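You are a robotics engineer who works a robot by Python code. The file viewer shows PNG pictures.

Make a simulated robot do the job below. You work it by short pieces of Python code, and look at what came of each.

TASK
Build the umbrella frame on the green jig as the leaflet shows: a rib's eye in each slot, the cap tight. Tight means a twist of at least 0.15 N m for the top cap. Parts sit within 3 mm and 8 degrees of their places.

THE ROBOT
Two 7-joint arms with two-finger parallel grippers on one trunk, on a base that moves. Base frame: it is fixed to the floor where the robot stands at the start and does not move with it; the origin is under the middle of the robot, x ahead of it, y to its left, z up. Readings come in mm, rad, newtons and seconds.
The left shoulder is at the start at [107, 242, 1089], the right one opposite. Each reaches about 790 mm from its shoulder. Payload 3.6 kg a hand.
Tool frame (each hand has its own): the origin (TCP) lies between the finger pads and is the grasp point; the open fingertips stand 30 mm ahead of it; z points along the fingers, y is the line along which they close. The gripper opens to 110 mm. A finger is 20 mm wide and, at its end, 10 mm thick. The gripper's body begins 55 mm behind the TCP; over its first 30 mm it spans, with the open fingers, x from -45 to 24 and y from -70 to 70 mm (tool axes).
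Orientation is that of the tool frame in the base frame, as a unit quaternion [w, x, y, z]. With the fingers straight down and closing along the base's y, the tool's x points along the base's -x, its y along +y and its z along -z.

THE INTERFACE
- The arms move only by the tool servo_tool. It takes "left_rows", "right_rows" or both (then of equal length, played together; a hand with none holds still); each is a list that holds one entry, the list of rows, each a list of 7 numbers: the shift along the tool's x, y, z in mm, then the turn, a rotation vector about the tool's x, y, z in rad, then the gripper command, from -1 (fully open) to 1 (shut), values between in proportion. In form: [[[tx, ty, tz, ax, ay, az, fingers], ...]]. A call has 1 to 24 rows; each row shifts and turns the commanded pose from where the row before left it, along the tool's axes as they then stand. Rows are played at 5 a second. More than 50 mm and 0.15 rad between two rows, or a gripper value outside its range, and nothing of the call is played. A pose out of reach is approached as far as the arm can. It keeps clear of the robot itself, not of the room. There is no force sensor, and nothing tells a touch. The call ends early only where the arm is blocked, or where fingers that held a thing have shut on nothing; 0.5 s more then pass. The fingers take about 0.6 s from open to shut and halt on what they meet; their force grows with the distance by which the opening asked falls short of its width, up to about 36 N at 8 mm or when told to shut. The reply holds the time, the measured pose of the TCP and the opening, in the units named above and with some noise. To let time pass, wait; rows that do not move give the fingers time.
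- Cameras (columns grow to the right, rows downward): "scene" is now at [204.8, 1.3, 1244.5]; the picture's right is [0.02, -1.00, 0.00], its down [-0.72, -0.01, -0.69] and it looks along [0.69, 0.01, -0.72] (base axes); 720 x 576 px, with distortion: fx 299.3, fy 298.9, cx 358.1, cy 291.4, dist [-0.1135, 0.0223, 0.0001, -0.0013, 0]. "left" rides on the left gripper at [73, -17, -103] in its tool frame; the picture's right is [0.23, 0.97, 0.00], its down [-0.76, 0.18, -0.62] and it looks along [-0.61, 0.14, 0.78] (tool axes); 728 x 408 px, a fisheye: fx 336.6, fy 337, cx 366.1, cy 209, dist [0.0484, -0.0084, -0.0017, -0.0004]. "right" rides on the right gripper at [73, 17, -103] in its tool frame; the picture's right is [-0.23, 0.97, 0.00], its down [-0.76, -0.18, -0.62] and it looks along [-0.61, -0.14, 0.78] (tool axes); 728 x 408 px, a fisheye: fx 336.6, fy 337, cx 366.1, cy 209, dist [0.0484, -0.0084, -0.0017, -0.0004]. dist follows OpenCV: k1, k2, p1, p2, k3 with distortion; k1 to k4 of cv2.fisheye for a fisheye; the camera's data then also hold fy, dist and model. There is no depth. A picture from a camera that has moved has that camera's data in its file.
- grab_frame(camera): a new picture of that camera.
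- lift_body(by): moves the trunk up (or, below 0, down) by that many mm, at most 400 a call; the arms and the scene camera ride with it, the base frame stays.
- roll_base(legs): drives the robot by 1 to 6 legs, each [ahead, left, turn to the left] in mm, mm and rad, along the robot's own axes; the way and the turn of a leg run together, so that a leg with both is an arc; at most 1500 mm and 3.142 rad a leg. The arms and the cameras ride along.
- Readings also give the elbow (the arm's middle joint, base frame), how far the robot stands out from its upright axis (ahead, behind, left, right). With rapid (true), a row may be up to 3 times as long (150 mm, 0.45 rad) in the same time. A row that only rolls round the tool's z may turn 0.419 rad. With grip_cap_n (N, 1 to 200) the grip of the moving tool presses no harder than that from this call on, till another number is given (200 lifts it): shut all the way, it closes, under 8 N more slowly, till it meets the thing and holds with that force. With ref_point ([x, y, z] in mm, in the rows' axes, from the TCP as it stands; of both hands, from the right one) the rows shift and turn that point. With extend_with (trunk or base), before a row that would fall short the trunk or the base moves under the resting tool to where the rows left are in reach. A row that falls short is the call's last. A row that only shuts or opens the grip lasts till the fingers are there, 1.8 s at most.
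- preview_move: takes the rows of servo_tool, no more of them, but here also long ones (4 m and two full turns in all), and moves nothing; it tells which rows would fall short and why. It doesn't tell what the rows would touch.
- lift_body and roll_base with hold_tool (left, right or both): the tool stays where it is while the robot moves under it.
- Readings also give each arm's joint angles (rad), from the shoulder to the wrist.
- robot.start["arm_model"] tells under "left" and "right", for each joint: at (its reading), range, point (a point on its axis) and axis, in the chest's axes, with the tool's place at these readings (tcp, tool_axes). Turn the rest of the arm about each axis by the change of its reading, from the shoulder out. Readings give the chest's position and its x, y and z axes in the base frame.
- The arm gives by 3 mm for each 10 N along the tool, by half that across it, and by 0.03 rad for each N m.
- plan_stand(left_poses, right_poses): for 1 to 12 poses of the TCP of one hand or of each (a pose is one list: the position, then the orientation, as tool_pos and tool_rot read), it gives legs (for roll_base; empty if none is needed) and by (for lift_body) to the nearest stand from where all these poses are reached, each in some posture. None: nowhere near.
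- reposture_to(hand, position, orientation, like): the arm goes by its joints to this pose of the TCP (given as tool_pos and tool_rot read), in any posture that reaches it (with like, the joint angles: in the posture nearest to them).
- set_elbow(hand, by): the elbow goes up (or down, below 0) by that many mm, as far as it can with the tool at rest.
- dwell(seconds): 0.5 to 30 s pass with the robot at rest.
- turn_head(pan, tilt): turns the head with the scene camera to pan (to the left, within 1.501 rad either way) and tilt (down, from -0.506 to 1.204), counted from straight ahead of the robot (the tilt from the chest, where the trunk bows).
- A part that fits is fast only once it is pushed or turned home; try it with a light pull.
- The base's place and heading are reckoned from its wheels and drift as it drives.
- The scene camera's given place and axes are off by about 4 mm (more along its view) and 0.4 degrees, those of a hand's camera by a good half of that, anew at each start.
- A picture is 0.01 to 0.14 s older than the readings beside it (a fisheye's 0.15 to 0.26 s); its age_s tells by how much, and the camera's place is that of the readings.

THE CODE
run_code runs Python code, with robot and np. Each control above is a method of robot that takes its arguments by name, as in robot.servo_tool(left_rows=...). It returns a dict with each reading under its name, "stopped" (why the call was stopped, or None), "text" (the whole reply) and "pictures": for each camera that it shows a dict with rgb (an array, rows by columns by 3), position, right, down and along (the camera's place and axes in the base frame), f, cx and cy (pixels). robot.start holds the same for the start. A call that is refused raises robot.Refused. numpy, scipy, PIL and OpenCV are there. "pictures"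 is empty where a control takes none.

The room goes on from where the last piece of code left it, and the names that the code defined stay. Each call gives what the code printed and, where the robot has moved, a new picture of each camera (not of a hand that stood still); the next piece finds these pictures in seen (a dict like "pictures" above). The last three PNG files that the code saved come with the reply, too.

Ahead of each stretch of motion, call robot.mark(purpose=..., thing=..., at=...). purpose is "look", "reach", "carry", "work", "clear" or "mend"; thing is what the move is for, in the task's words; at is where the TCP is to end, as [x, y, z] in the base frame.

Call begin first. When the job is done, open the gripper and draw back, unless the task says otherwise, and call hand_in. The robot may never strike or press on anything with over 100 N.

Request:
begin()

```text
The code runs in /workdir/runs/start0.
time_s: 0.0
left_tool_pos: [435.5, 298.9, 1078.7]
left_tool_rot: [0.0, -0.001, 1.0, 0.0]
left_finger_gap: 109.9
left_joint angles: [2.384, 1.086, -1.651, 1.977, 2.859, -2.344, 1.812]
left_elbow: [253.5, 503.4, 1181.7]
right_tool_pos: [401.9, -87.7, 1119.0]
right_tool_rot: [-0.001, 0.0, 1.0, 0.0]
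right_finger_gap: 110.2
right_joint angles: [2.464, 0.501, -1.576, 1.89, -1.628, 2.063, -2.416]
right_elbow: [336.2, -365.5, 1262.3]
trunk travel left (down, up): [-207.0, 556.0]
robot x, y, heading: [1.9, -2.1, -0.001]
stands out: [491.0, 270.0, 571.0, 422.0]
chest position: [88.7, -0.4, 1093.0]
chest axes: [[0.9698, 0.0, -0.2439], [0.0, 1.0, -0.0001], [0.2439, 0.0001, 0.9698]]
head pan, tilt: [0.016, 0.805]
at 0 s; pictures: scene, right, left
```

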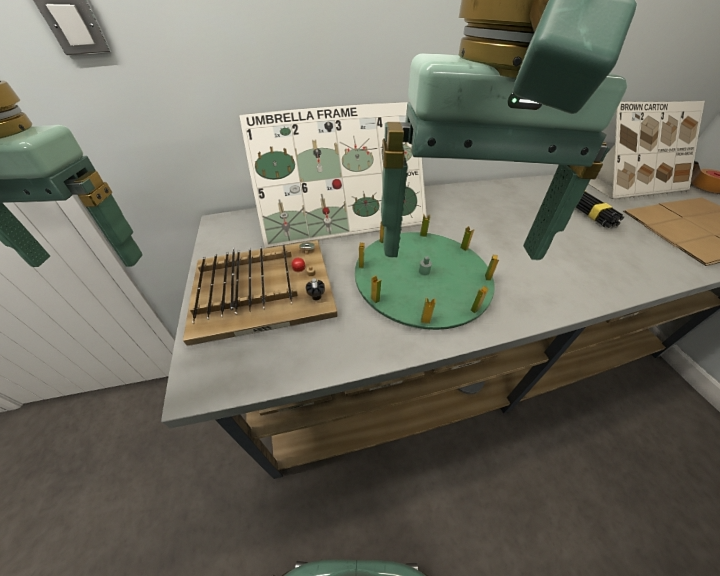

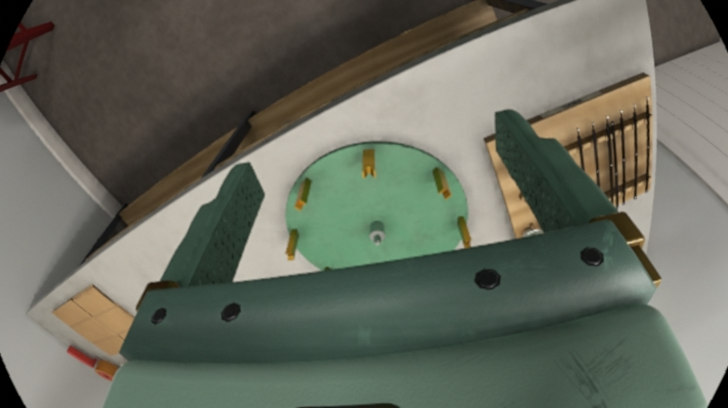

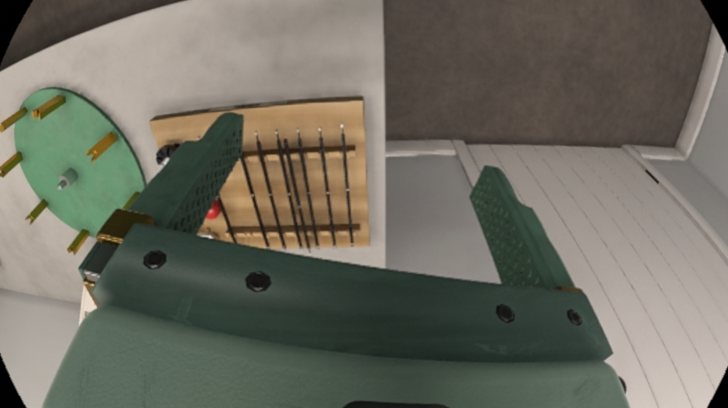

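```python
from PIL import Image
import cv2
print(robot.start.keys())
print(robot.start['arm_model'])
P=robot.start['pictures']
for k,p in P.items(): print(k,{a:(b if a!='rgb' else b.shape) for a,b in p.items()})
def crop(p,box,s,name):
    im=Image.fromarray(p['rgb'] if isinstance(p,dict) else p).crop(box)
    im=im.resize((int(im.width*s),int(im.height*s)),Image.BICUBIC); im.save(name)
crop(P['scene'],(230,90,440,260),6,'a.png')
crop(P['scene'],(170,220,350,360),7,'b.png')
crop(P['left'],(140,80,390,270),5,'c.png')
```

```text
dict_keys(['stopped', 'text', 'time_s', 'left_tool_pos', 'left_tool_rot', 'left_finger_gap', 'left_joint angles', 'left_elbow', 'right_tool_pos', 'right_tool_rot', 'right_finger_gap', 'right_joint angles', 'right_elbow', 'trunk travel left (down, up)', 'robot x, y, heading', 'stands out', 'chest position', 'chest axes', 'head pan, tilt', 'pictures', 'arm_model'])
{'left': {'at': [2.38395, 1.08542, -1.65143, 1.97728, 2.85937, -2.34345, 1.81148], 'range': [[-1.15192, 2.96706], [-0.40143, 2.56563], [-2.56563, 2.56563], [0.03491, 2.51327], [-2.86234, 2.86234], [-2.86234, 2.86234], [-3.00197, 3.00197]], 'point': [[19.3, 173.6, 0.2], [19.3, 241.6, 0.2], [49.3, 324.4, 31.9], [138.6, 504.0, 123.1], [199.4, 450.7, 176.1], [294.1, 298.6, 255.1], [307.5, 298.5, 201.8]], 'axis': [[0.0, -1.0, -0.0001], [-0.7268, -0.0001, 0.6868], [-0.3205, -0.8844, -0.3392], [0.6755, 0.0377, -0.7364], [-0.4833, 0.7769, -0.4036], [-0.9378, 0.2057, 0.2796], [-0.2442, 0.0001, 0.9697]], 'slides': [False, False, False, False, False, False, False], 'tcp': [340.5, 298.5, 70.9], 'tool_axes': [[-0.9697, -0.0009, -0.2442], [-0.0008, 1.0, -0.0004], [0.2442, -0.0001, -0.9697]]}, 'right': {'at': [2.46423, 0.50056, -1.57656, 1.89037, -1.62892, 2.06315, -2.41536], 'range': [[-1.15192, 2.96706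], [-0.40143, 2.56563], [-2.56563, 2.56563], [0.03491, 2.51327], [-2.86234, 2.86234], [-2.86234, 2.86234], [-3.00197, 3.00197]], 'point': [[19.3, -173.8, 0.1], [19.3, -241.8, 0.1], [70.7, -286.7, 64.1], [199.6, -366.0, 224.3], [228.4, -280.6, 259.3], [251.3, -87.9, 286.1], [264.7, -87.9, 232.8]], 'axis': [[0.0, -1.0, -0.0001], [0.7796, 0.0001, -0.6262], [0.5494, -0.48, 0.6839], [-0.7779, 0.0049, 0.6284], [0.1169, 0.9836, 0.137], [-0.4361, 0.6474, -0.6251], [0.2436, 0.0002, -0.9699]], 'slides': [False, False, False, False, False, False, False], 'tcp': [297.6, -87.9, 101.8], 'tool_axes': [[-0.9699, -0.0002, -0.2436], [-0.0002, 1.0, 0.0002], [0.2436, 0.0002, -0.9699]]}}
scene {'position': array([ 204.8,    1.3, 1244.5]), 'right': array([ 1.550e-02, -9.999e-01,  1.000e-04]), 'down': array([-0.7215, -0.0113, -0.6924]), 'along': array([ 0.6923,  0.0107, -0.7215]), 'f': 299.3, 'cx': 358.1, 'cy': 291.4, 'fy': 298.9, 'dist': array([-1.135e-01,  2.230e-02,  1.000e-04, -1.300e-03,  0.000e+00]), 'model': 'radial', 'age_s': 0.053, 'rgb': (576, 720, 3)}
right {'position': array([ 330.1,  -70.4, 1220.2]), 'right': array([2.270e-01, 9.739e-01, 4.000e-04]), 'down': array([ 0.7626, -0.1781,  0.6219]), 'along': array([ 0.6057, -0.1409, -0.7831]), 'f': 336.6, 'cx': 366.1, 'cy': 209.0, 'fy': 337.0, 'dist': array([ 0.0484, -0.0084, -0.0017, -0.0004]), 'model': 'fisheye', 'age_s': 0.181, 'rgb': (408, 728, 3)}
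left {'position': array([ 362.9,  281.1, 1181.6]), 'right': array([-2.264e-01,  9.740e-01, -3.000e-04]), 'down': array([0.7625, 0.1774, 0.6221]), 'along': array([ 0.6061,  0.1407, -0.7829]), 'f': 336.6, 'cx': 366.1, 'cy': 209.0, 'fy': 337.0, 'dist': array([ 0.0484, -0.0084, -0.0017, -0.0004]), 'model': 'fisheye', 'age_s': 0.153, 'rgb': (408, 728, 3)}
at 0 s; pictures: a.png, b.png, c.png
```

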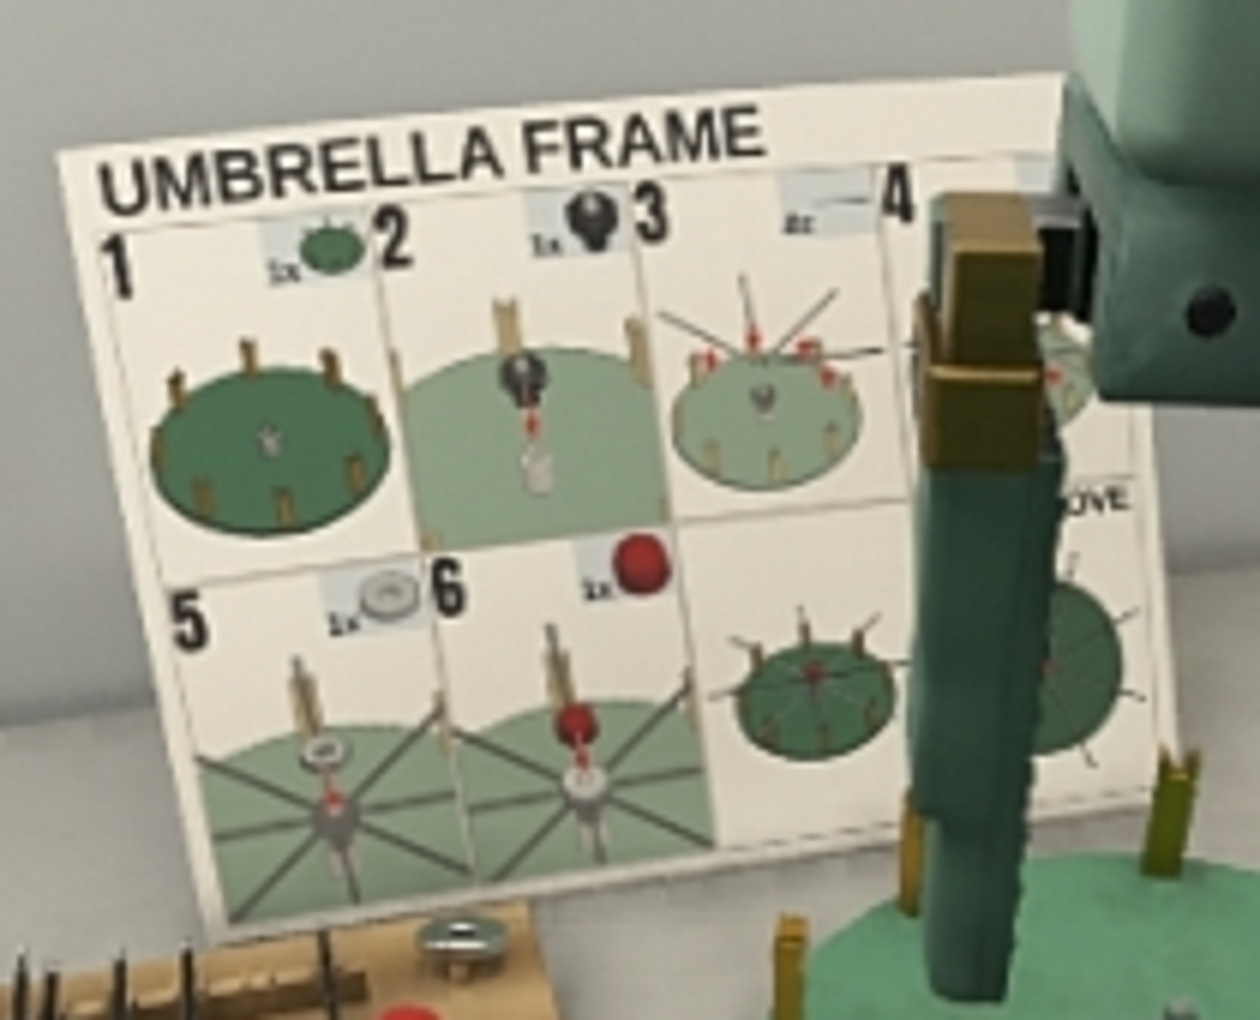

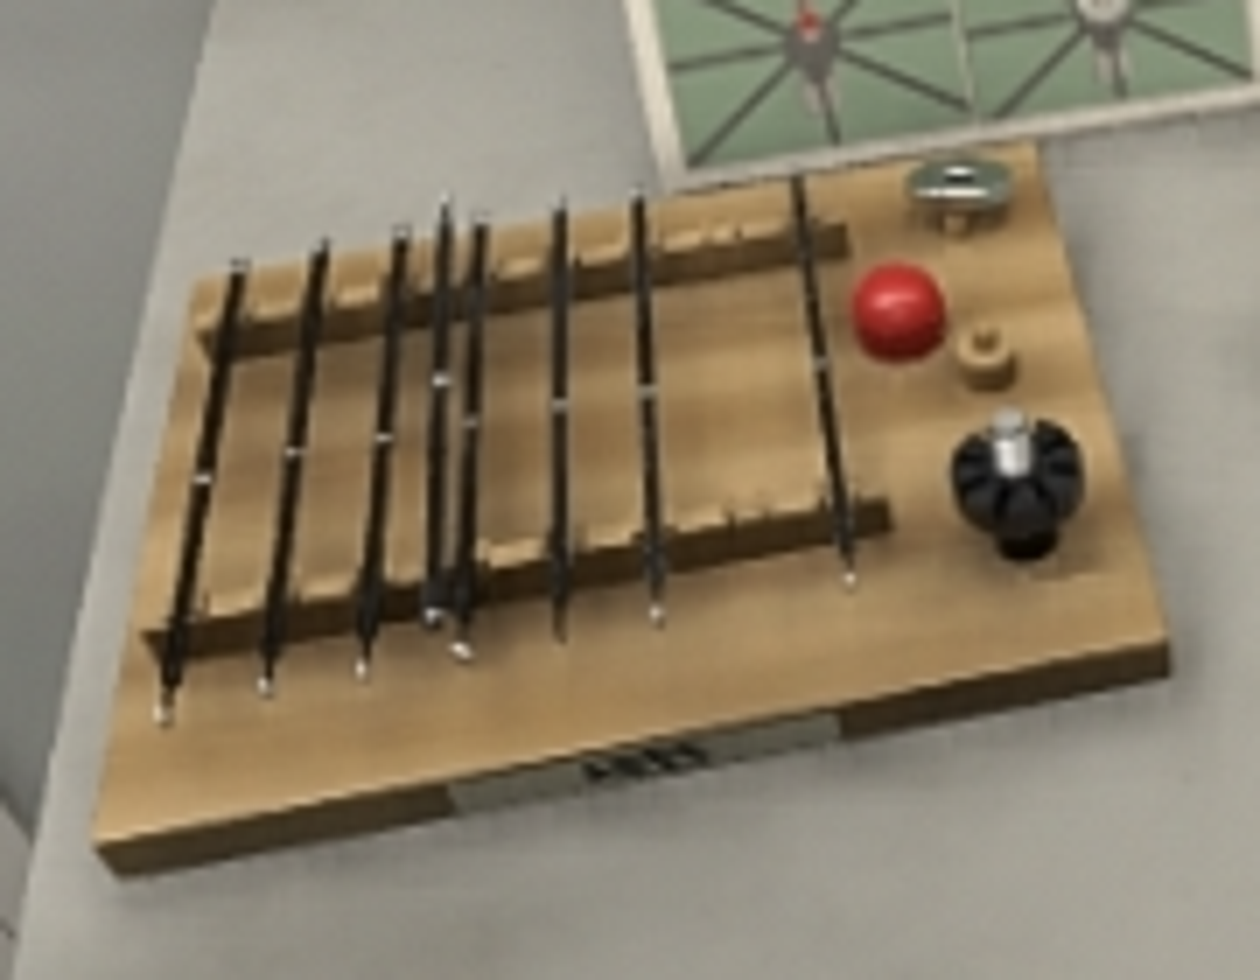

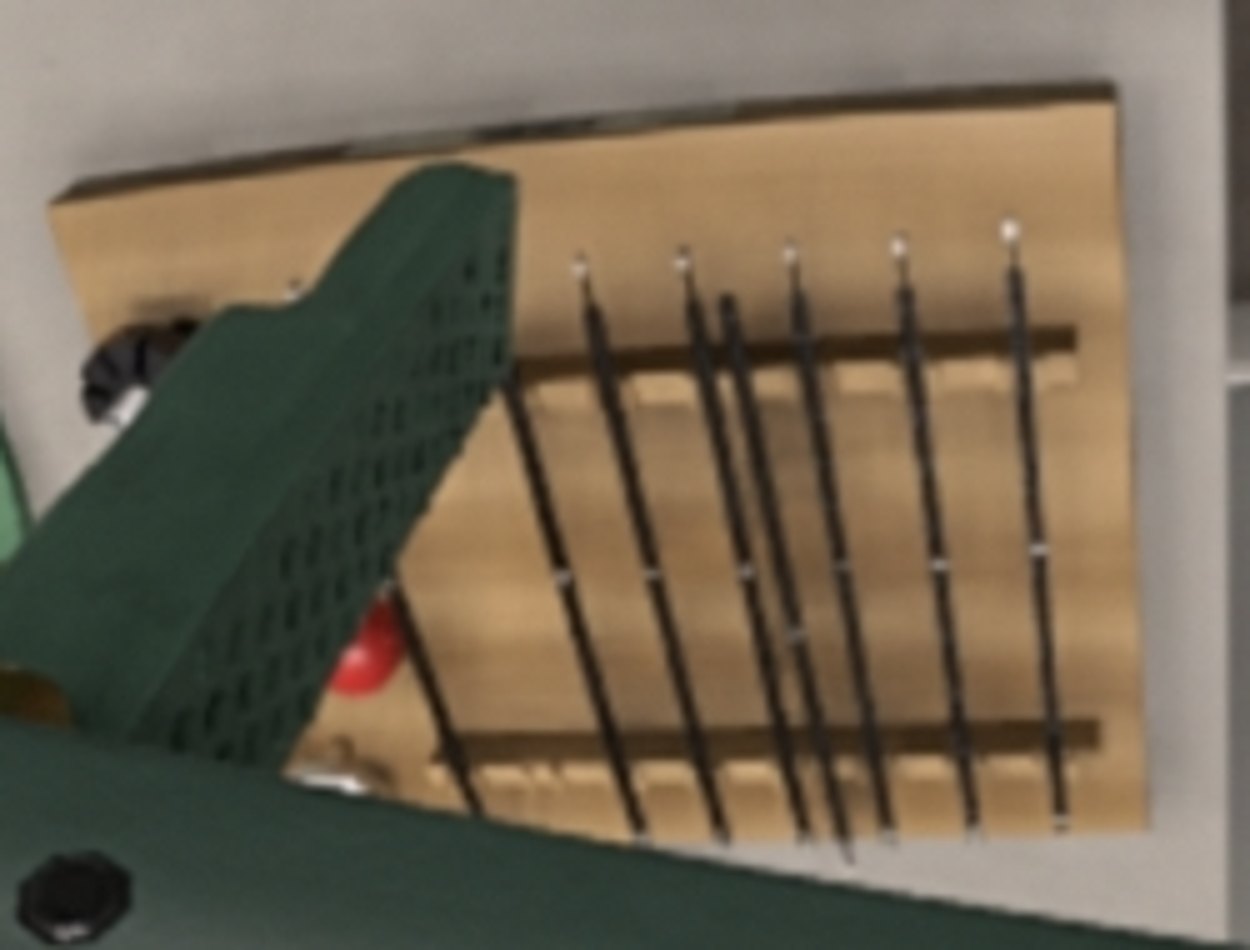

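```python
from scipy.spatial.transform import Rotation as Rot
from scipy.optimize import least_squares
np.set_printoptions(precision=2,suppress=True,linewidth=160)
def Kof(p): return np.array([[p['f'],0,p['cx']],[0,p['fy'],p['cy']],[0,0,1.]])
def Rof(p):
    M=np.array([p['right'],p['down'],p['along']]).T
    u,s,vt=np.linalg.svd(M); return u@vt
def ray(p,uv):
    uv=np.array(uv,float).reshape(-1,1,2)
    if p['model']=='fisheye': n=cv2.fisheye.undistortPoints(uv,Kof(p),np.array(p['dist'],float))
    else: n=cv2.undistortPointsIter(uv,Kof(p),np.array(p['dist'],float),None,None,(3,100,1e-9))
    n=n.reshape(-1,2); d=np.c_[n,np.ones(len(n))]@Rof(p).T
    d/=np.linalg.norm(d,axis=1)[:,None]
    return d[0] if len(d)==1 else d
def proj(p,X):
    X=np.array(X,float); one=X.ndim==1
    c=(X.reshape(-1,3)-p['position'])@Rof(p)
    if p['model']=='fisheye':
        r=np.hypot(c[:,0],c[:,1]); th=np.arctan2(r,c[:,2]); k=p['dist']
        td=th*(1+k[0]*th**2+k[1]*th**4+k[2]*th**6+k[3]*th**8); s=td/np.maximum(r,1e-9)
        uv=np.c_[p['f']*c[:,0]*s+p['cx'],p['fy']*c[:,1]*s+p['cy']]
    else:
        uv=cv2.projectPoints(c.reshape(-1,1,3),np.zeros(3),np.zeros(3),Kof(p),np.array(p['dist'],float))[0].reshape(-1,2)
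    return uv[0] if one else uv
def onz(p,uv,z):
    d=ray(p,uv); o=p['position']
    return o+d*((z-o[2])/d[...,2])[...,None] if d.ndim>1 else o+d*(z-o[2])/d[2]
def tri(obs):
    A=np.zeros((3,3));b=np.zeros(3)
    for p,uv in obs:
        d=ray(p,uv);M=np.eye(3)-np.outer(d,d);A+=M;b+=M@p['position']
    X=np.linalg.solve(A,b)
    return X,[np.round(proj(p,X)-np.array(uv),1) for p,uv in obs]
def grab(cam,n=6):
    ps=[robot.grab_frame(camera=cam)['pictures'][cam] for i in range(n)]
    p=dict(ps[-1]); p['rgb']=np.mean([q['rgb'].astype(float) for q in ps],0).round().astype(np.uint8)
    for k in ['position','right','down','along']: p[k]=np.mean([q[k] for q in ps],0)
    return p
def view(p,box,s,name,pts=None,grid=True,gamma=1.0,lines=None):
    x0,y0,x1,y1=[int(v) for v in box]
    im=p['rgb']
    M=np.array([[s,0,(-x0+0.5)*s-0.5],[0,s,(-y0+0.5)*s-0.5]],float)
    o=cv2.warpAffine(im,M,(int((x1-x0)*s),int((y1-y0)*s)),flags=cv2.INTER_CUBIC)
    if gamma!=1: o=(255*(o/255.)**gamma).astype(np.uint8)
    o=np.ascontiguousarray(o)
    T=lambda uv:(int(round((uv[0]-x0+0.5)*s-0.5)),int(round((uv[1]-y0+0.5)*s-0.5)))
    if grid:
        st=10 if s>=5 else (20 if s>=2.5 else 50)
        for x in range((x0//st+1)*st,x1,st):
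            a=T((x,y0))[0]; cv2.line(o,(a,0),(a,8),(255,255,0),1); cv2.putText(o,str(x),(a-12,20),0,0.38,(255,255,0),1)
        for y in range((y0//st+1)*st,y1,st):
            a=T((x0,y))[1]; cv2.line(o,(0,a),(8,a),(255,255,0),1); cv2.putText(o,str(y),(10,a+4),0,0.38,(255,255,0),1)
    if pts is not None:
        for uv in np.atleast_2d(proj(p,np.array(pts))): cv2.circle(o,T(uv),2,(255,0,255),-1)
    if lines is not None:
        for L in lines:
            uv=proj(p,np.array(L)); cv2.polylines(o,[np.array([T(q) for q in uv],np.int32)],False,(0,255,255),1,cv2.LINE_AA)
    Image.fromarray(o).save(name)
S0=grab('scene',10);L0=grab('left',10);R0=grab('right',10)
print(robot.grab_frame(camera='scene')['text'])
view(S0,(345,200,510,340),7,'a.png')
view(R0,(275,130,485,280),6,'b.png')
view(L0,(0,80,200,270),6,'c.png')
```

```text
taken
at 0 s; pictures: a.png, b.png, c.png
```

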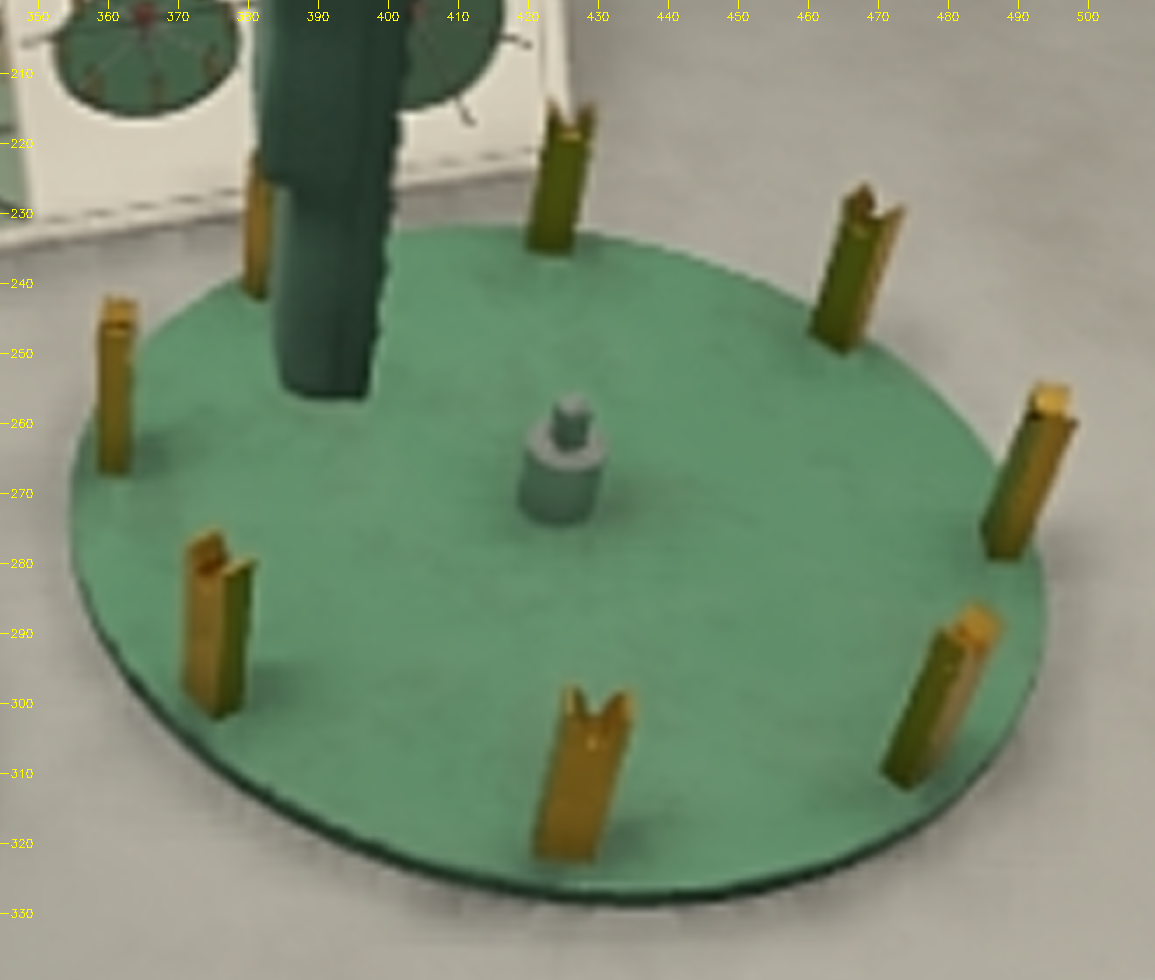

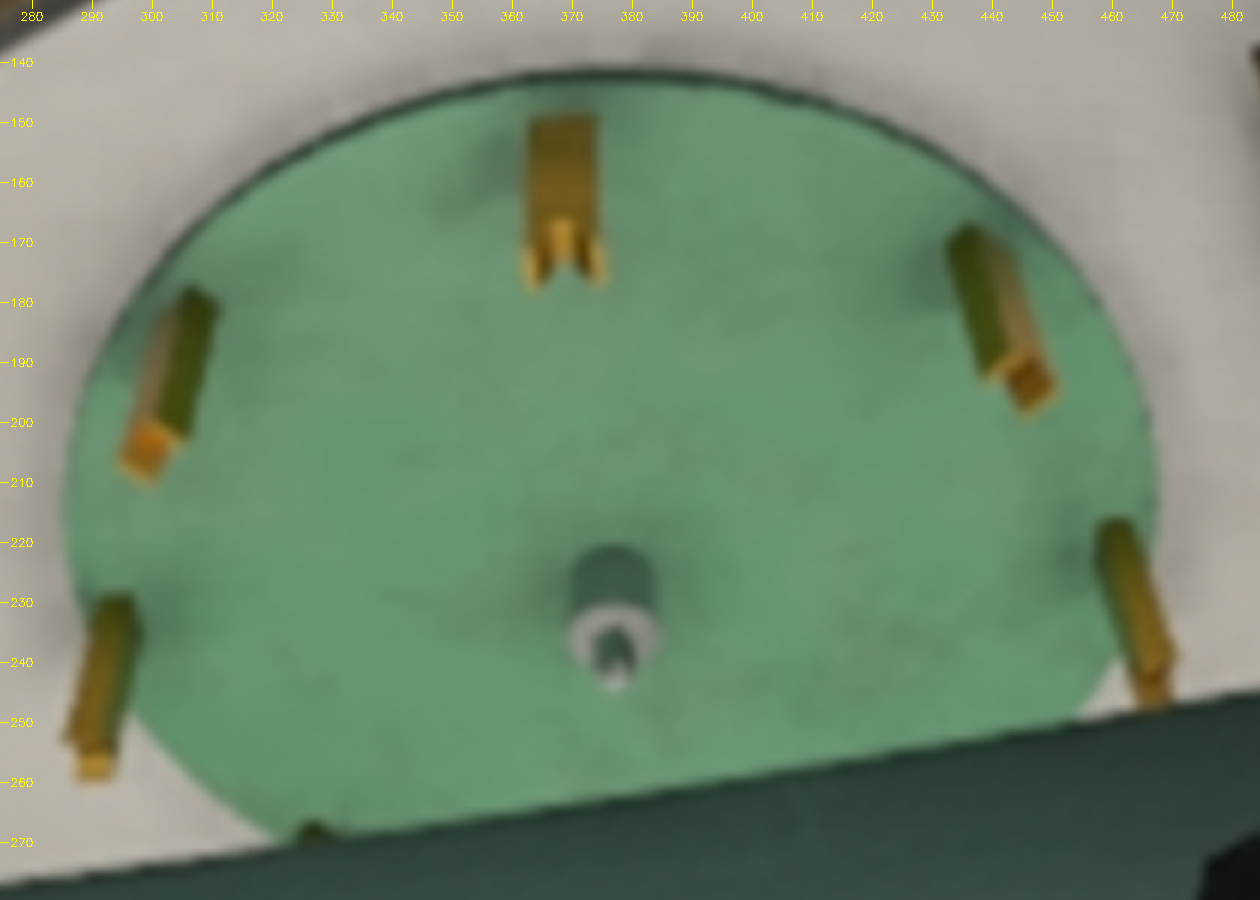

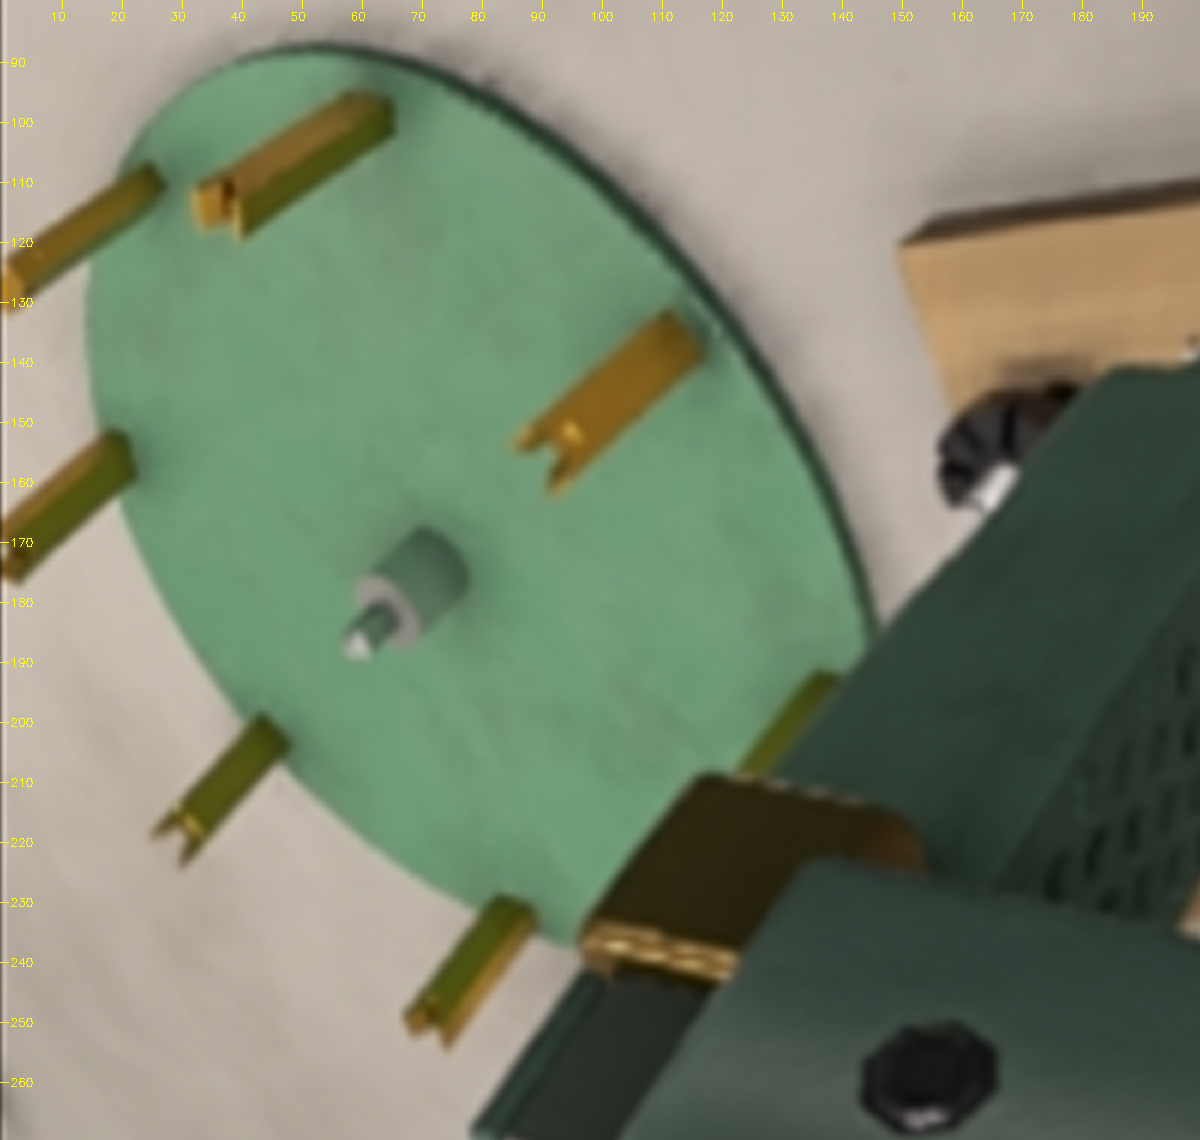

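```python
def px(x,y,box,s): return (box[0]+(x+0.5)/s-0.5, box[1]+(y+0.5)/s-0.5)
a=lambda x,y:px(x,y,(345,200),7); b=lambda x,y:px(x,y,(275,130),6); c=lambda x,y:px(x,y,(0,80),6)
print('pin top',tri([(S0,a(573,402)),(R0,b(615,680)),(L0,c(357,647))]))
print('shoulder',tri([(S0,a(566,444)),(R0,b(613,638)),(L0,c(386,612))]))
print('near post groove front',tri([(S0,a(592,741)),(R0,b(562,225))]))
print('near post base',tri([(S0,a(564,861)),(R0,b(563,116))]))
print('near left post base corner',tri([(S0,a(217,718)),(R0,b(968,223)),(L0,c(669,310))]))
print('far post',tri([(S0,a(570,135)),(L0,c(432,1012))]))
print('far right post',tri([(S0,a(868,222)),(L0,c(187,823))]))
view(S0,(175,230,345,350),7.5,'a.png')
view(L0,(190,90,380,260),6.5,'b.png')
view(R0,(470,60,670,250),6,'c.png')
```

```text
pin top (array([ 680.67, -133.49,  854.64]), [array([ 0.9, -0.6]), array([ 0.9, -0. ]), array([ 0.5, -0.8])])
shoulder (array([ 679.09, -133.45,  840.48]), [array([ 0.9, -0.8]), array([ 0.8, -0.1]), array([ 0.6, -1. ])])
near post groove front (array([ 549.67, -118.32,  851.29]), [array([0.1, 0.1]), array([0.2, 0.1])])
near post base (array([ 547.73, -117.98,  805.47]), [array([-0.2, -0.1]), array([-0.2, -0.1])])
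near left post base corner (array([589.94, -28.33, 816.51]), [array([ 1., -1.]), array([ 0.8, -0.5]), array([ 0.7, -0.9])])
far post (array([ 806.38, -147.77,  867.71]), [array([ 0.1, -1.1]), array([ 0.5, -1.3])])
far right post (array([ 759.16, -237.27,  865.46]), [array([ 0. , -0.1]), array([ 0.1, -0.1])])
at 0 s; pictures: a.png, b.png, c.png
```

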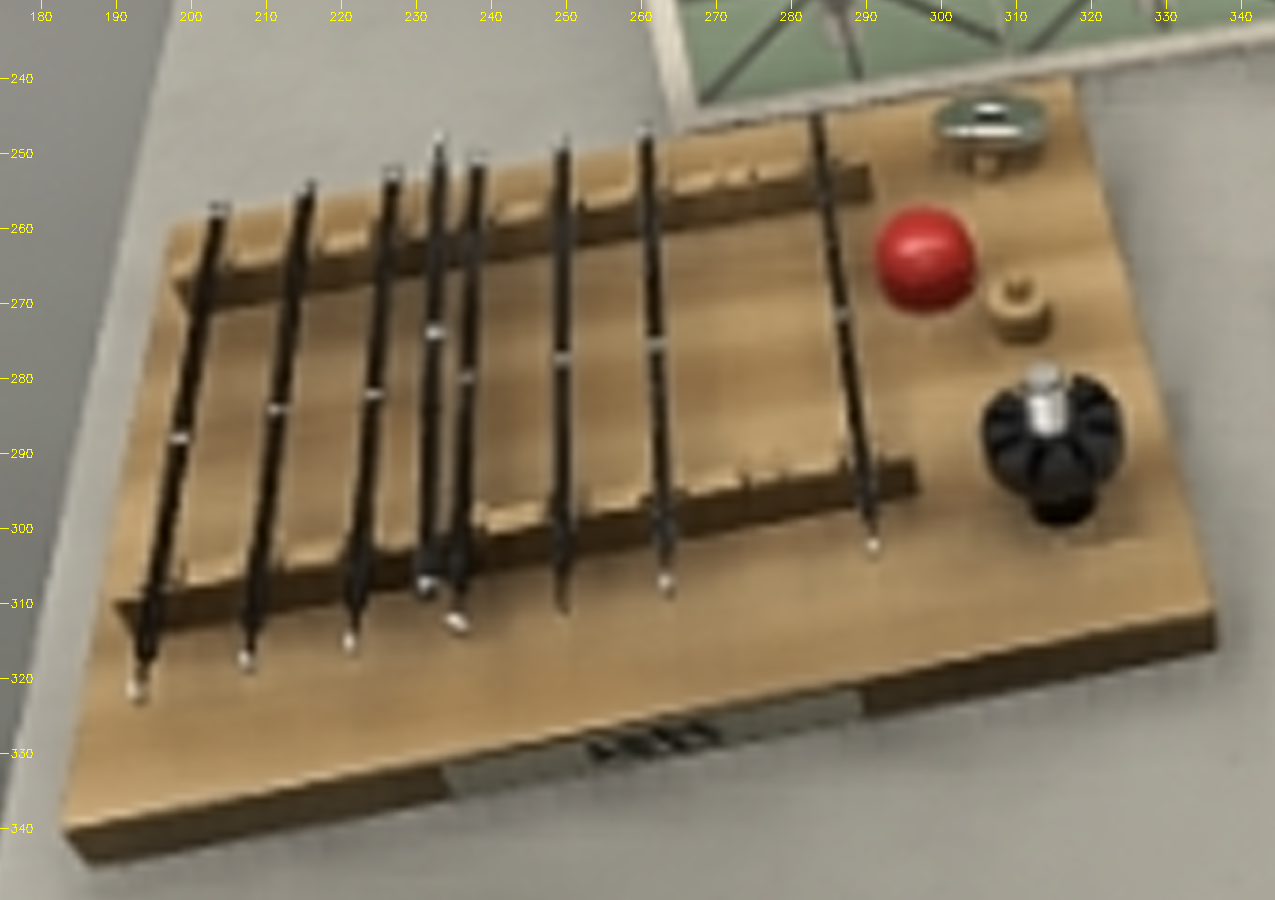

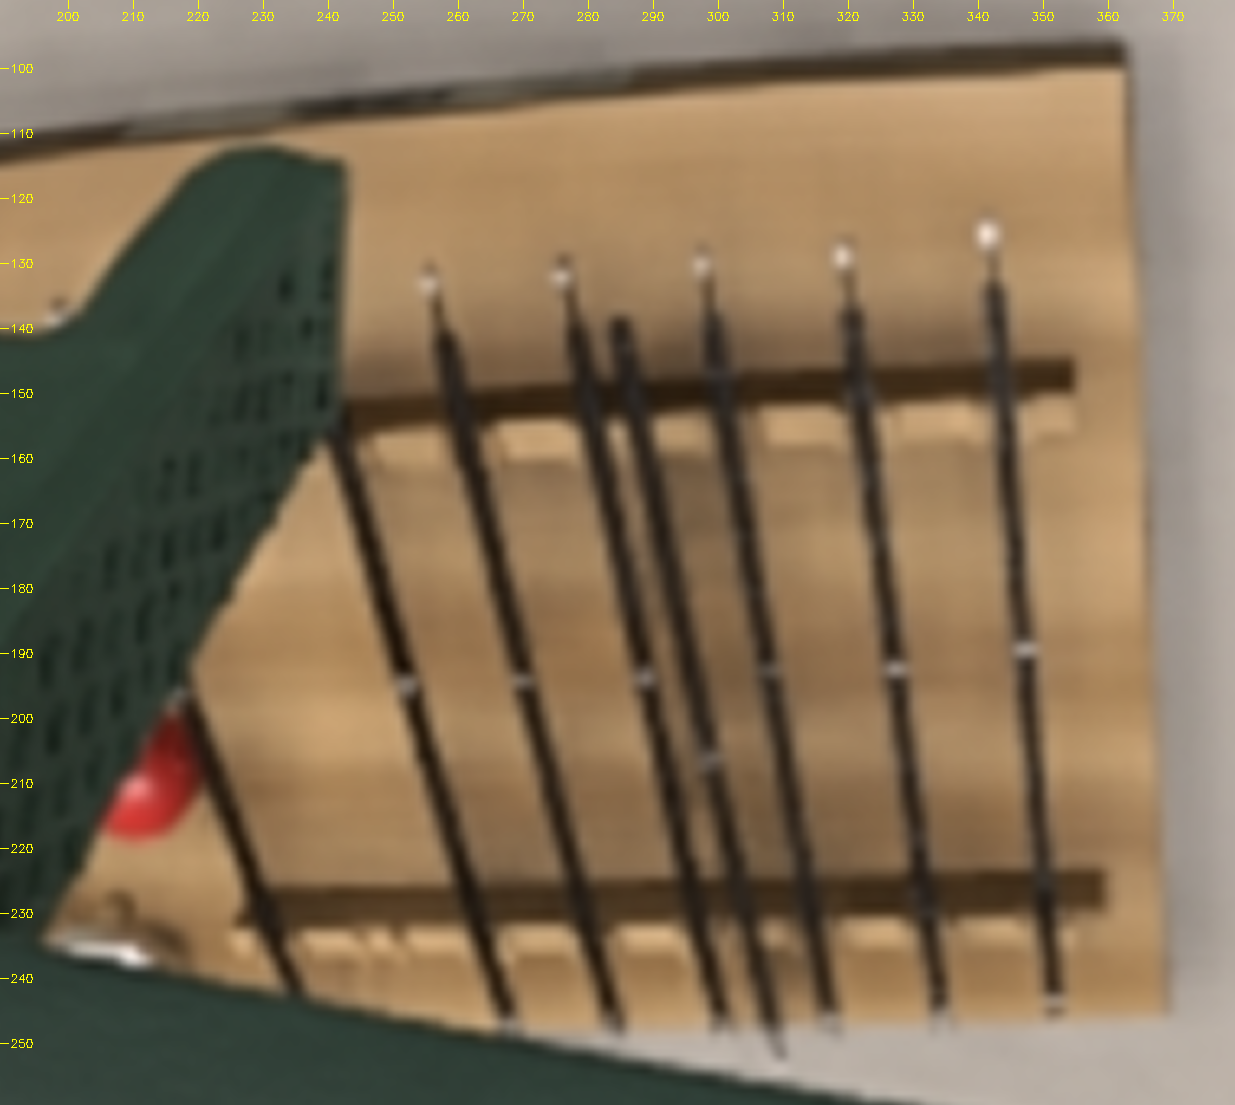

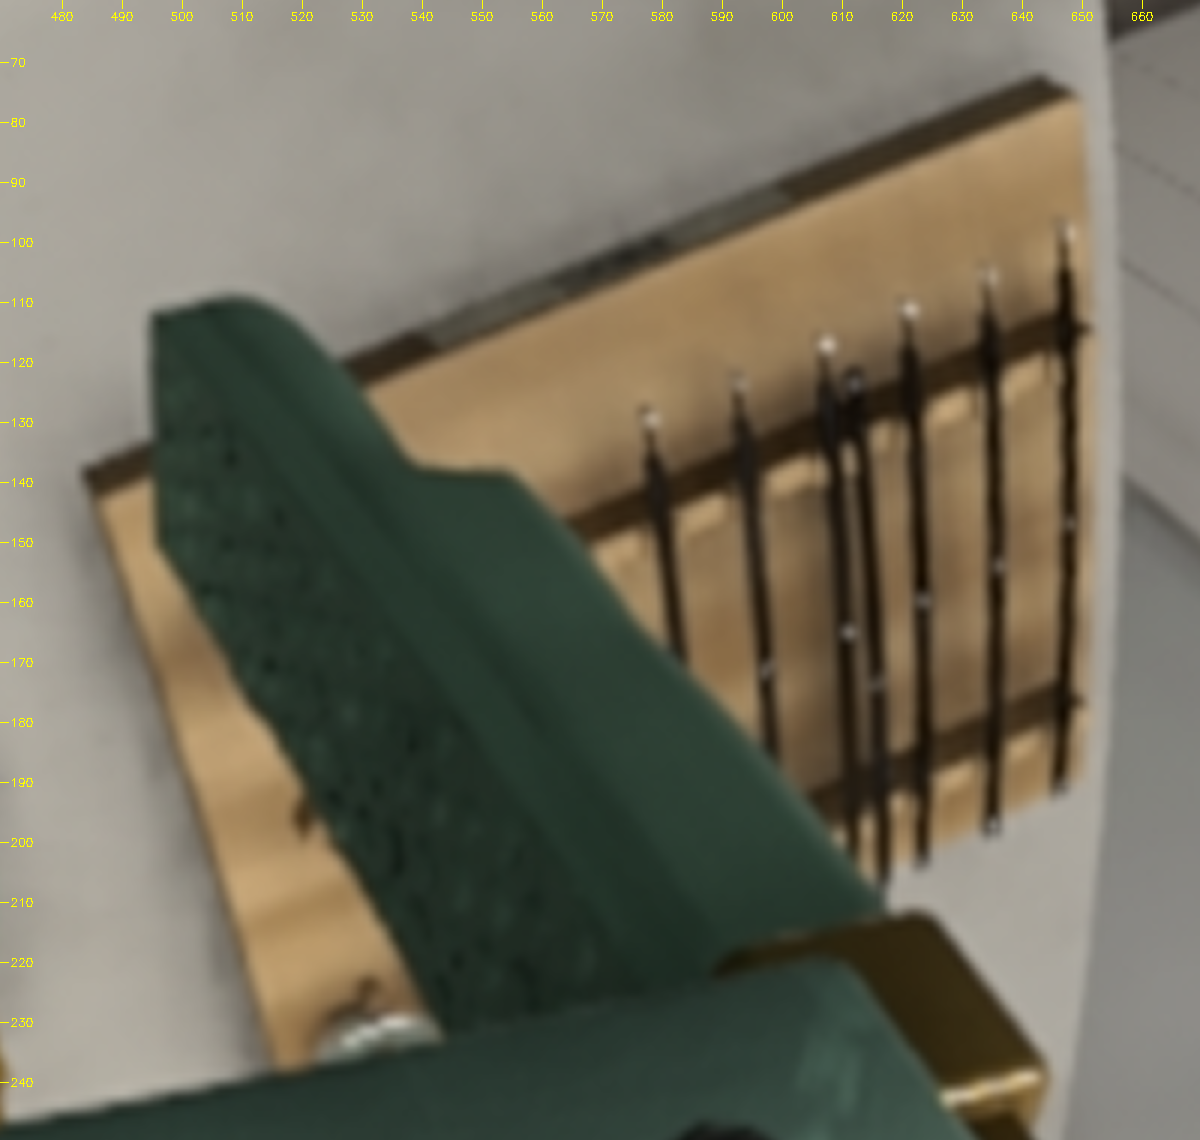

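```python
a=lambda x,y:px(x,y,(175,230),7.5); b=lambda x,y:px(x,y,(190,90),6.5); c=lambda x,y:px(x,y,(470,60),6)
print('board NL top',tri([(S0,a(64,830)),(L0,b(1125,68)),(R0,c(1078,98))]))
print('board NL bot',tri([(S0,a(88,866)),(L0,b(1122,40)),(R0,c(1040,75))]))
print('board NR top',tri([(S0,a(1214,611)),(L0,px(900,245,(0,80),6)),(R0,c(94,500))]))
print('board FL top',tri([(S0,a(170,222)),(L0,b(1170,1014))]))
sb=[(180,438),(277,408),(374,393),(434,332),(466,377),(562,358),(656,344),(841,314)]
lb=[(1025,649),(895,668),(769,671),(709,760),(644,678),(523,681),(406,685),(178,695)]
for s,l in zip(sb,lb): print('band',tri([(S0,a(*s)),(L0,b(*l))]))
se=[(136,689),(246,659),(350,641),(456,621),(563,603),(872,544)]
le=[(987,234),(842,256),(701,265),(560,276),(428,284),(55,317)]
for s,l in zip(se,le): print('eye',tri([(S0,a(*s)),(L0,b(*l))]))
print('tip',tri([(S0,a(219,208)),(L0,b(1054,1004))]))
print('cap',tri([(S0,a(925,259)),(L0,b(140,775))]))
print('washer',tri([(S0,a(989,120)),(R0,c(380,1055))]))
print('hub stud base',tri([(S0,a(1048,428)),(L0,px(1003,478,(0,80),6))]))
for n,uv in dict(l=(264,247),r=(427,224),tabNL=(162,421),tabR=(719,283),tabFL=(201,215)).items(): print(n,onz(S0,uv,808))
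view(S0,(235,100,430,250),6.5,'a.png',grid=False)
view(S0,(290,235,335,305),16,'b.png',gamma=0.6)
```

```text
board NL top (array([489.62, 308.6 , 823.76]), [array([ 2. , -1.9]), array([ 1.8, -0.7]), array([ 0.4, -1.7])])
board NL bot (array([489.08, 308.08, 809.71]), [array([ 2.2, -1.9]), array([ 2. , -1.1]), array([ 0.6, -1.4])])
board NR top (array([562.52,  44.15, 821.22]), [array([ 1.5, -1. ]), array([ 0.9, -0.6]), array([ 1.2, -0.9])])
board FL top (array([695.72, 364.27, 832.65]), [array([ 0.2, -0.7]), array([ 0.5, -1.1])])
band (array([593.03, 312.68, 848.48]), [array([ 0.6, -1.4]), array([ 1.2, -2.2])])
band (array([602.36, 289.54, 849.74]), [array([ 0.5, -1.2]), array([ 1. , -1.8])])
band (array([609.53, 266.28, 848.28]), [array([ 0.4, -1.2]), array([ 0.9, -1.8])])
band (array([632.81, 257.34, 848.64]), [array([ 0.4, -1.3]), array([ 0.9, -1.9])])
band (array([615.53, 243.03, 848.97]), [array([ 0.4, -1.3]), array([ 1., -2.])])
band (array([622.45, 219.46, 848.65]), [array([ 0.3, -1.1]), array([ 0.7, -1.6])])
band (array([629.08, 196.1 , 847.84]), [array([ 0.3, -1.1]), array([ 0.8, -1.6])])
band (array([640.91, 148.81, 848.68]), [array([ 0.3, -1.3]), array([ 0.8, -1.9])])
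eye (array([511.69, 290.49, 849.22]), [array([ 1. , -1.8]), array([ 1.7, -2.7])])
eye (array([521.27, 267.49, 848.76]), [array([ 0.8, -1.6]), array([ 1.5, -2.4])])
eye (array([527.75, 244.35, 848.43]), [array([ 0.8, -1.7]), array([ 1.5, -2.5])])
eye (array([534.44, 220.64, 848.48]), [array([ 0.7, -1.7]), array([ 1.4, -2.5])])
eye (array([541.4 , 197.17, 847.03]), [array([ 0.6, -1.5]), array([ 1.3, -2.3])])
eye (array([560.46, 126.63, 847.53]), [array([ 0.4, -1.3]), array([ 1. , -1.9])])
tip (array([679.7 , 335.34, 851.68]), [array([ 0.2, -0.9]), array([ 0.6, -1.3])])
cap (array([675.6 , 133.74, 837.  ]), [array([ 0.2, -0.9]), array([ 0.6, -1.3])])
washer (array([775.02, 134.21, 808.21]), [array([-0.3, -0.5]), array([-0.5, -0.5])])
hub stud base (array([590.2 ,  86.76, 857.79]), [array([ 0.4, -1.4]), array([ 0.9, -1.9])])
l [767.56 235.12 808.  ]
r [ 871.61 -169.13  808.  ]
tabNL [349.58 296.99 808.  ]
tabR [ 665.88 -870.64  808.  ]
tabFL [915.42 454.54 808.  ]
at 0 s; pictures: a.png, b.png
```

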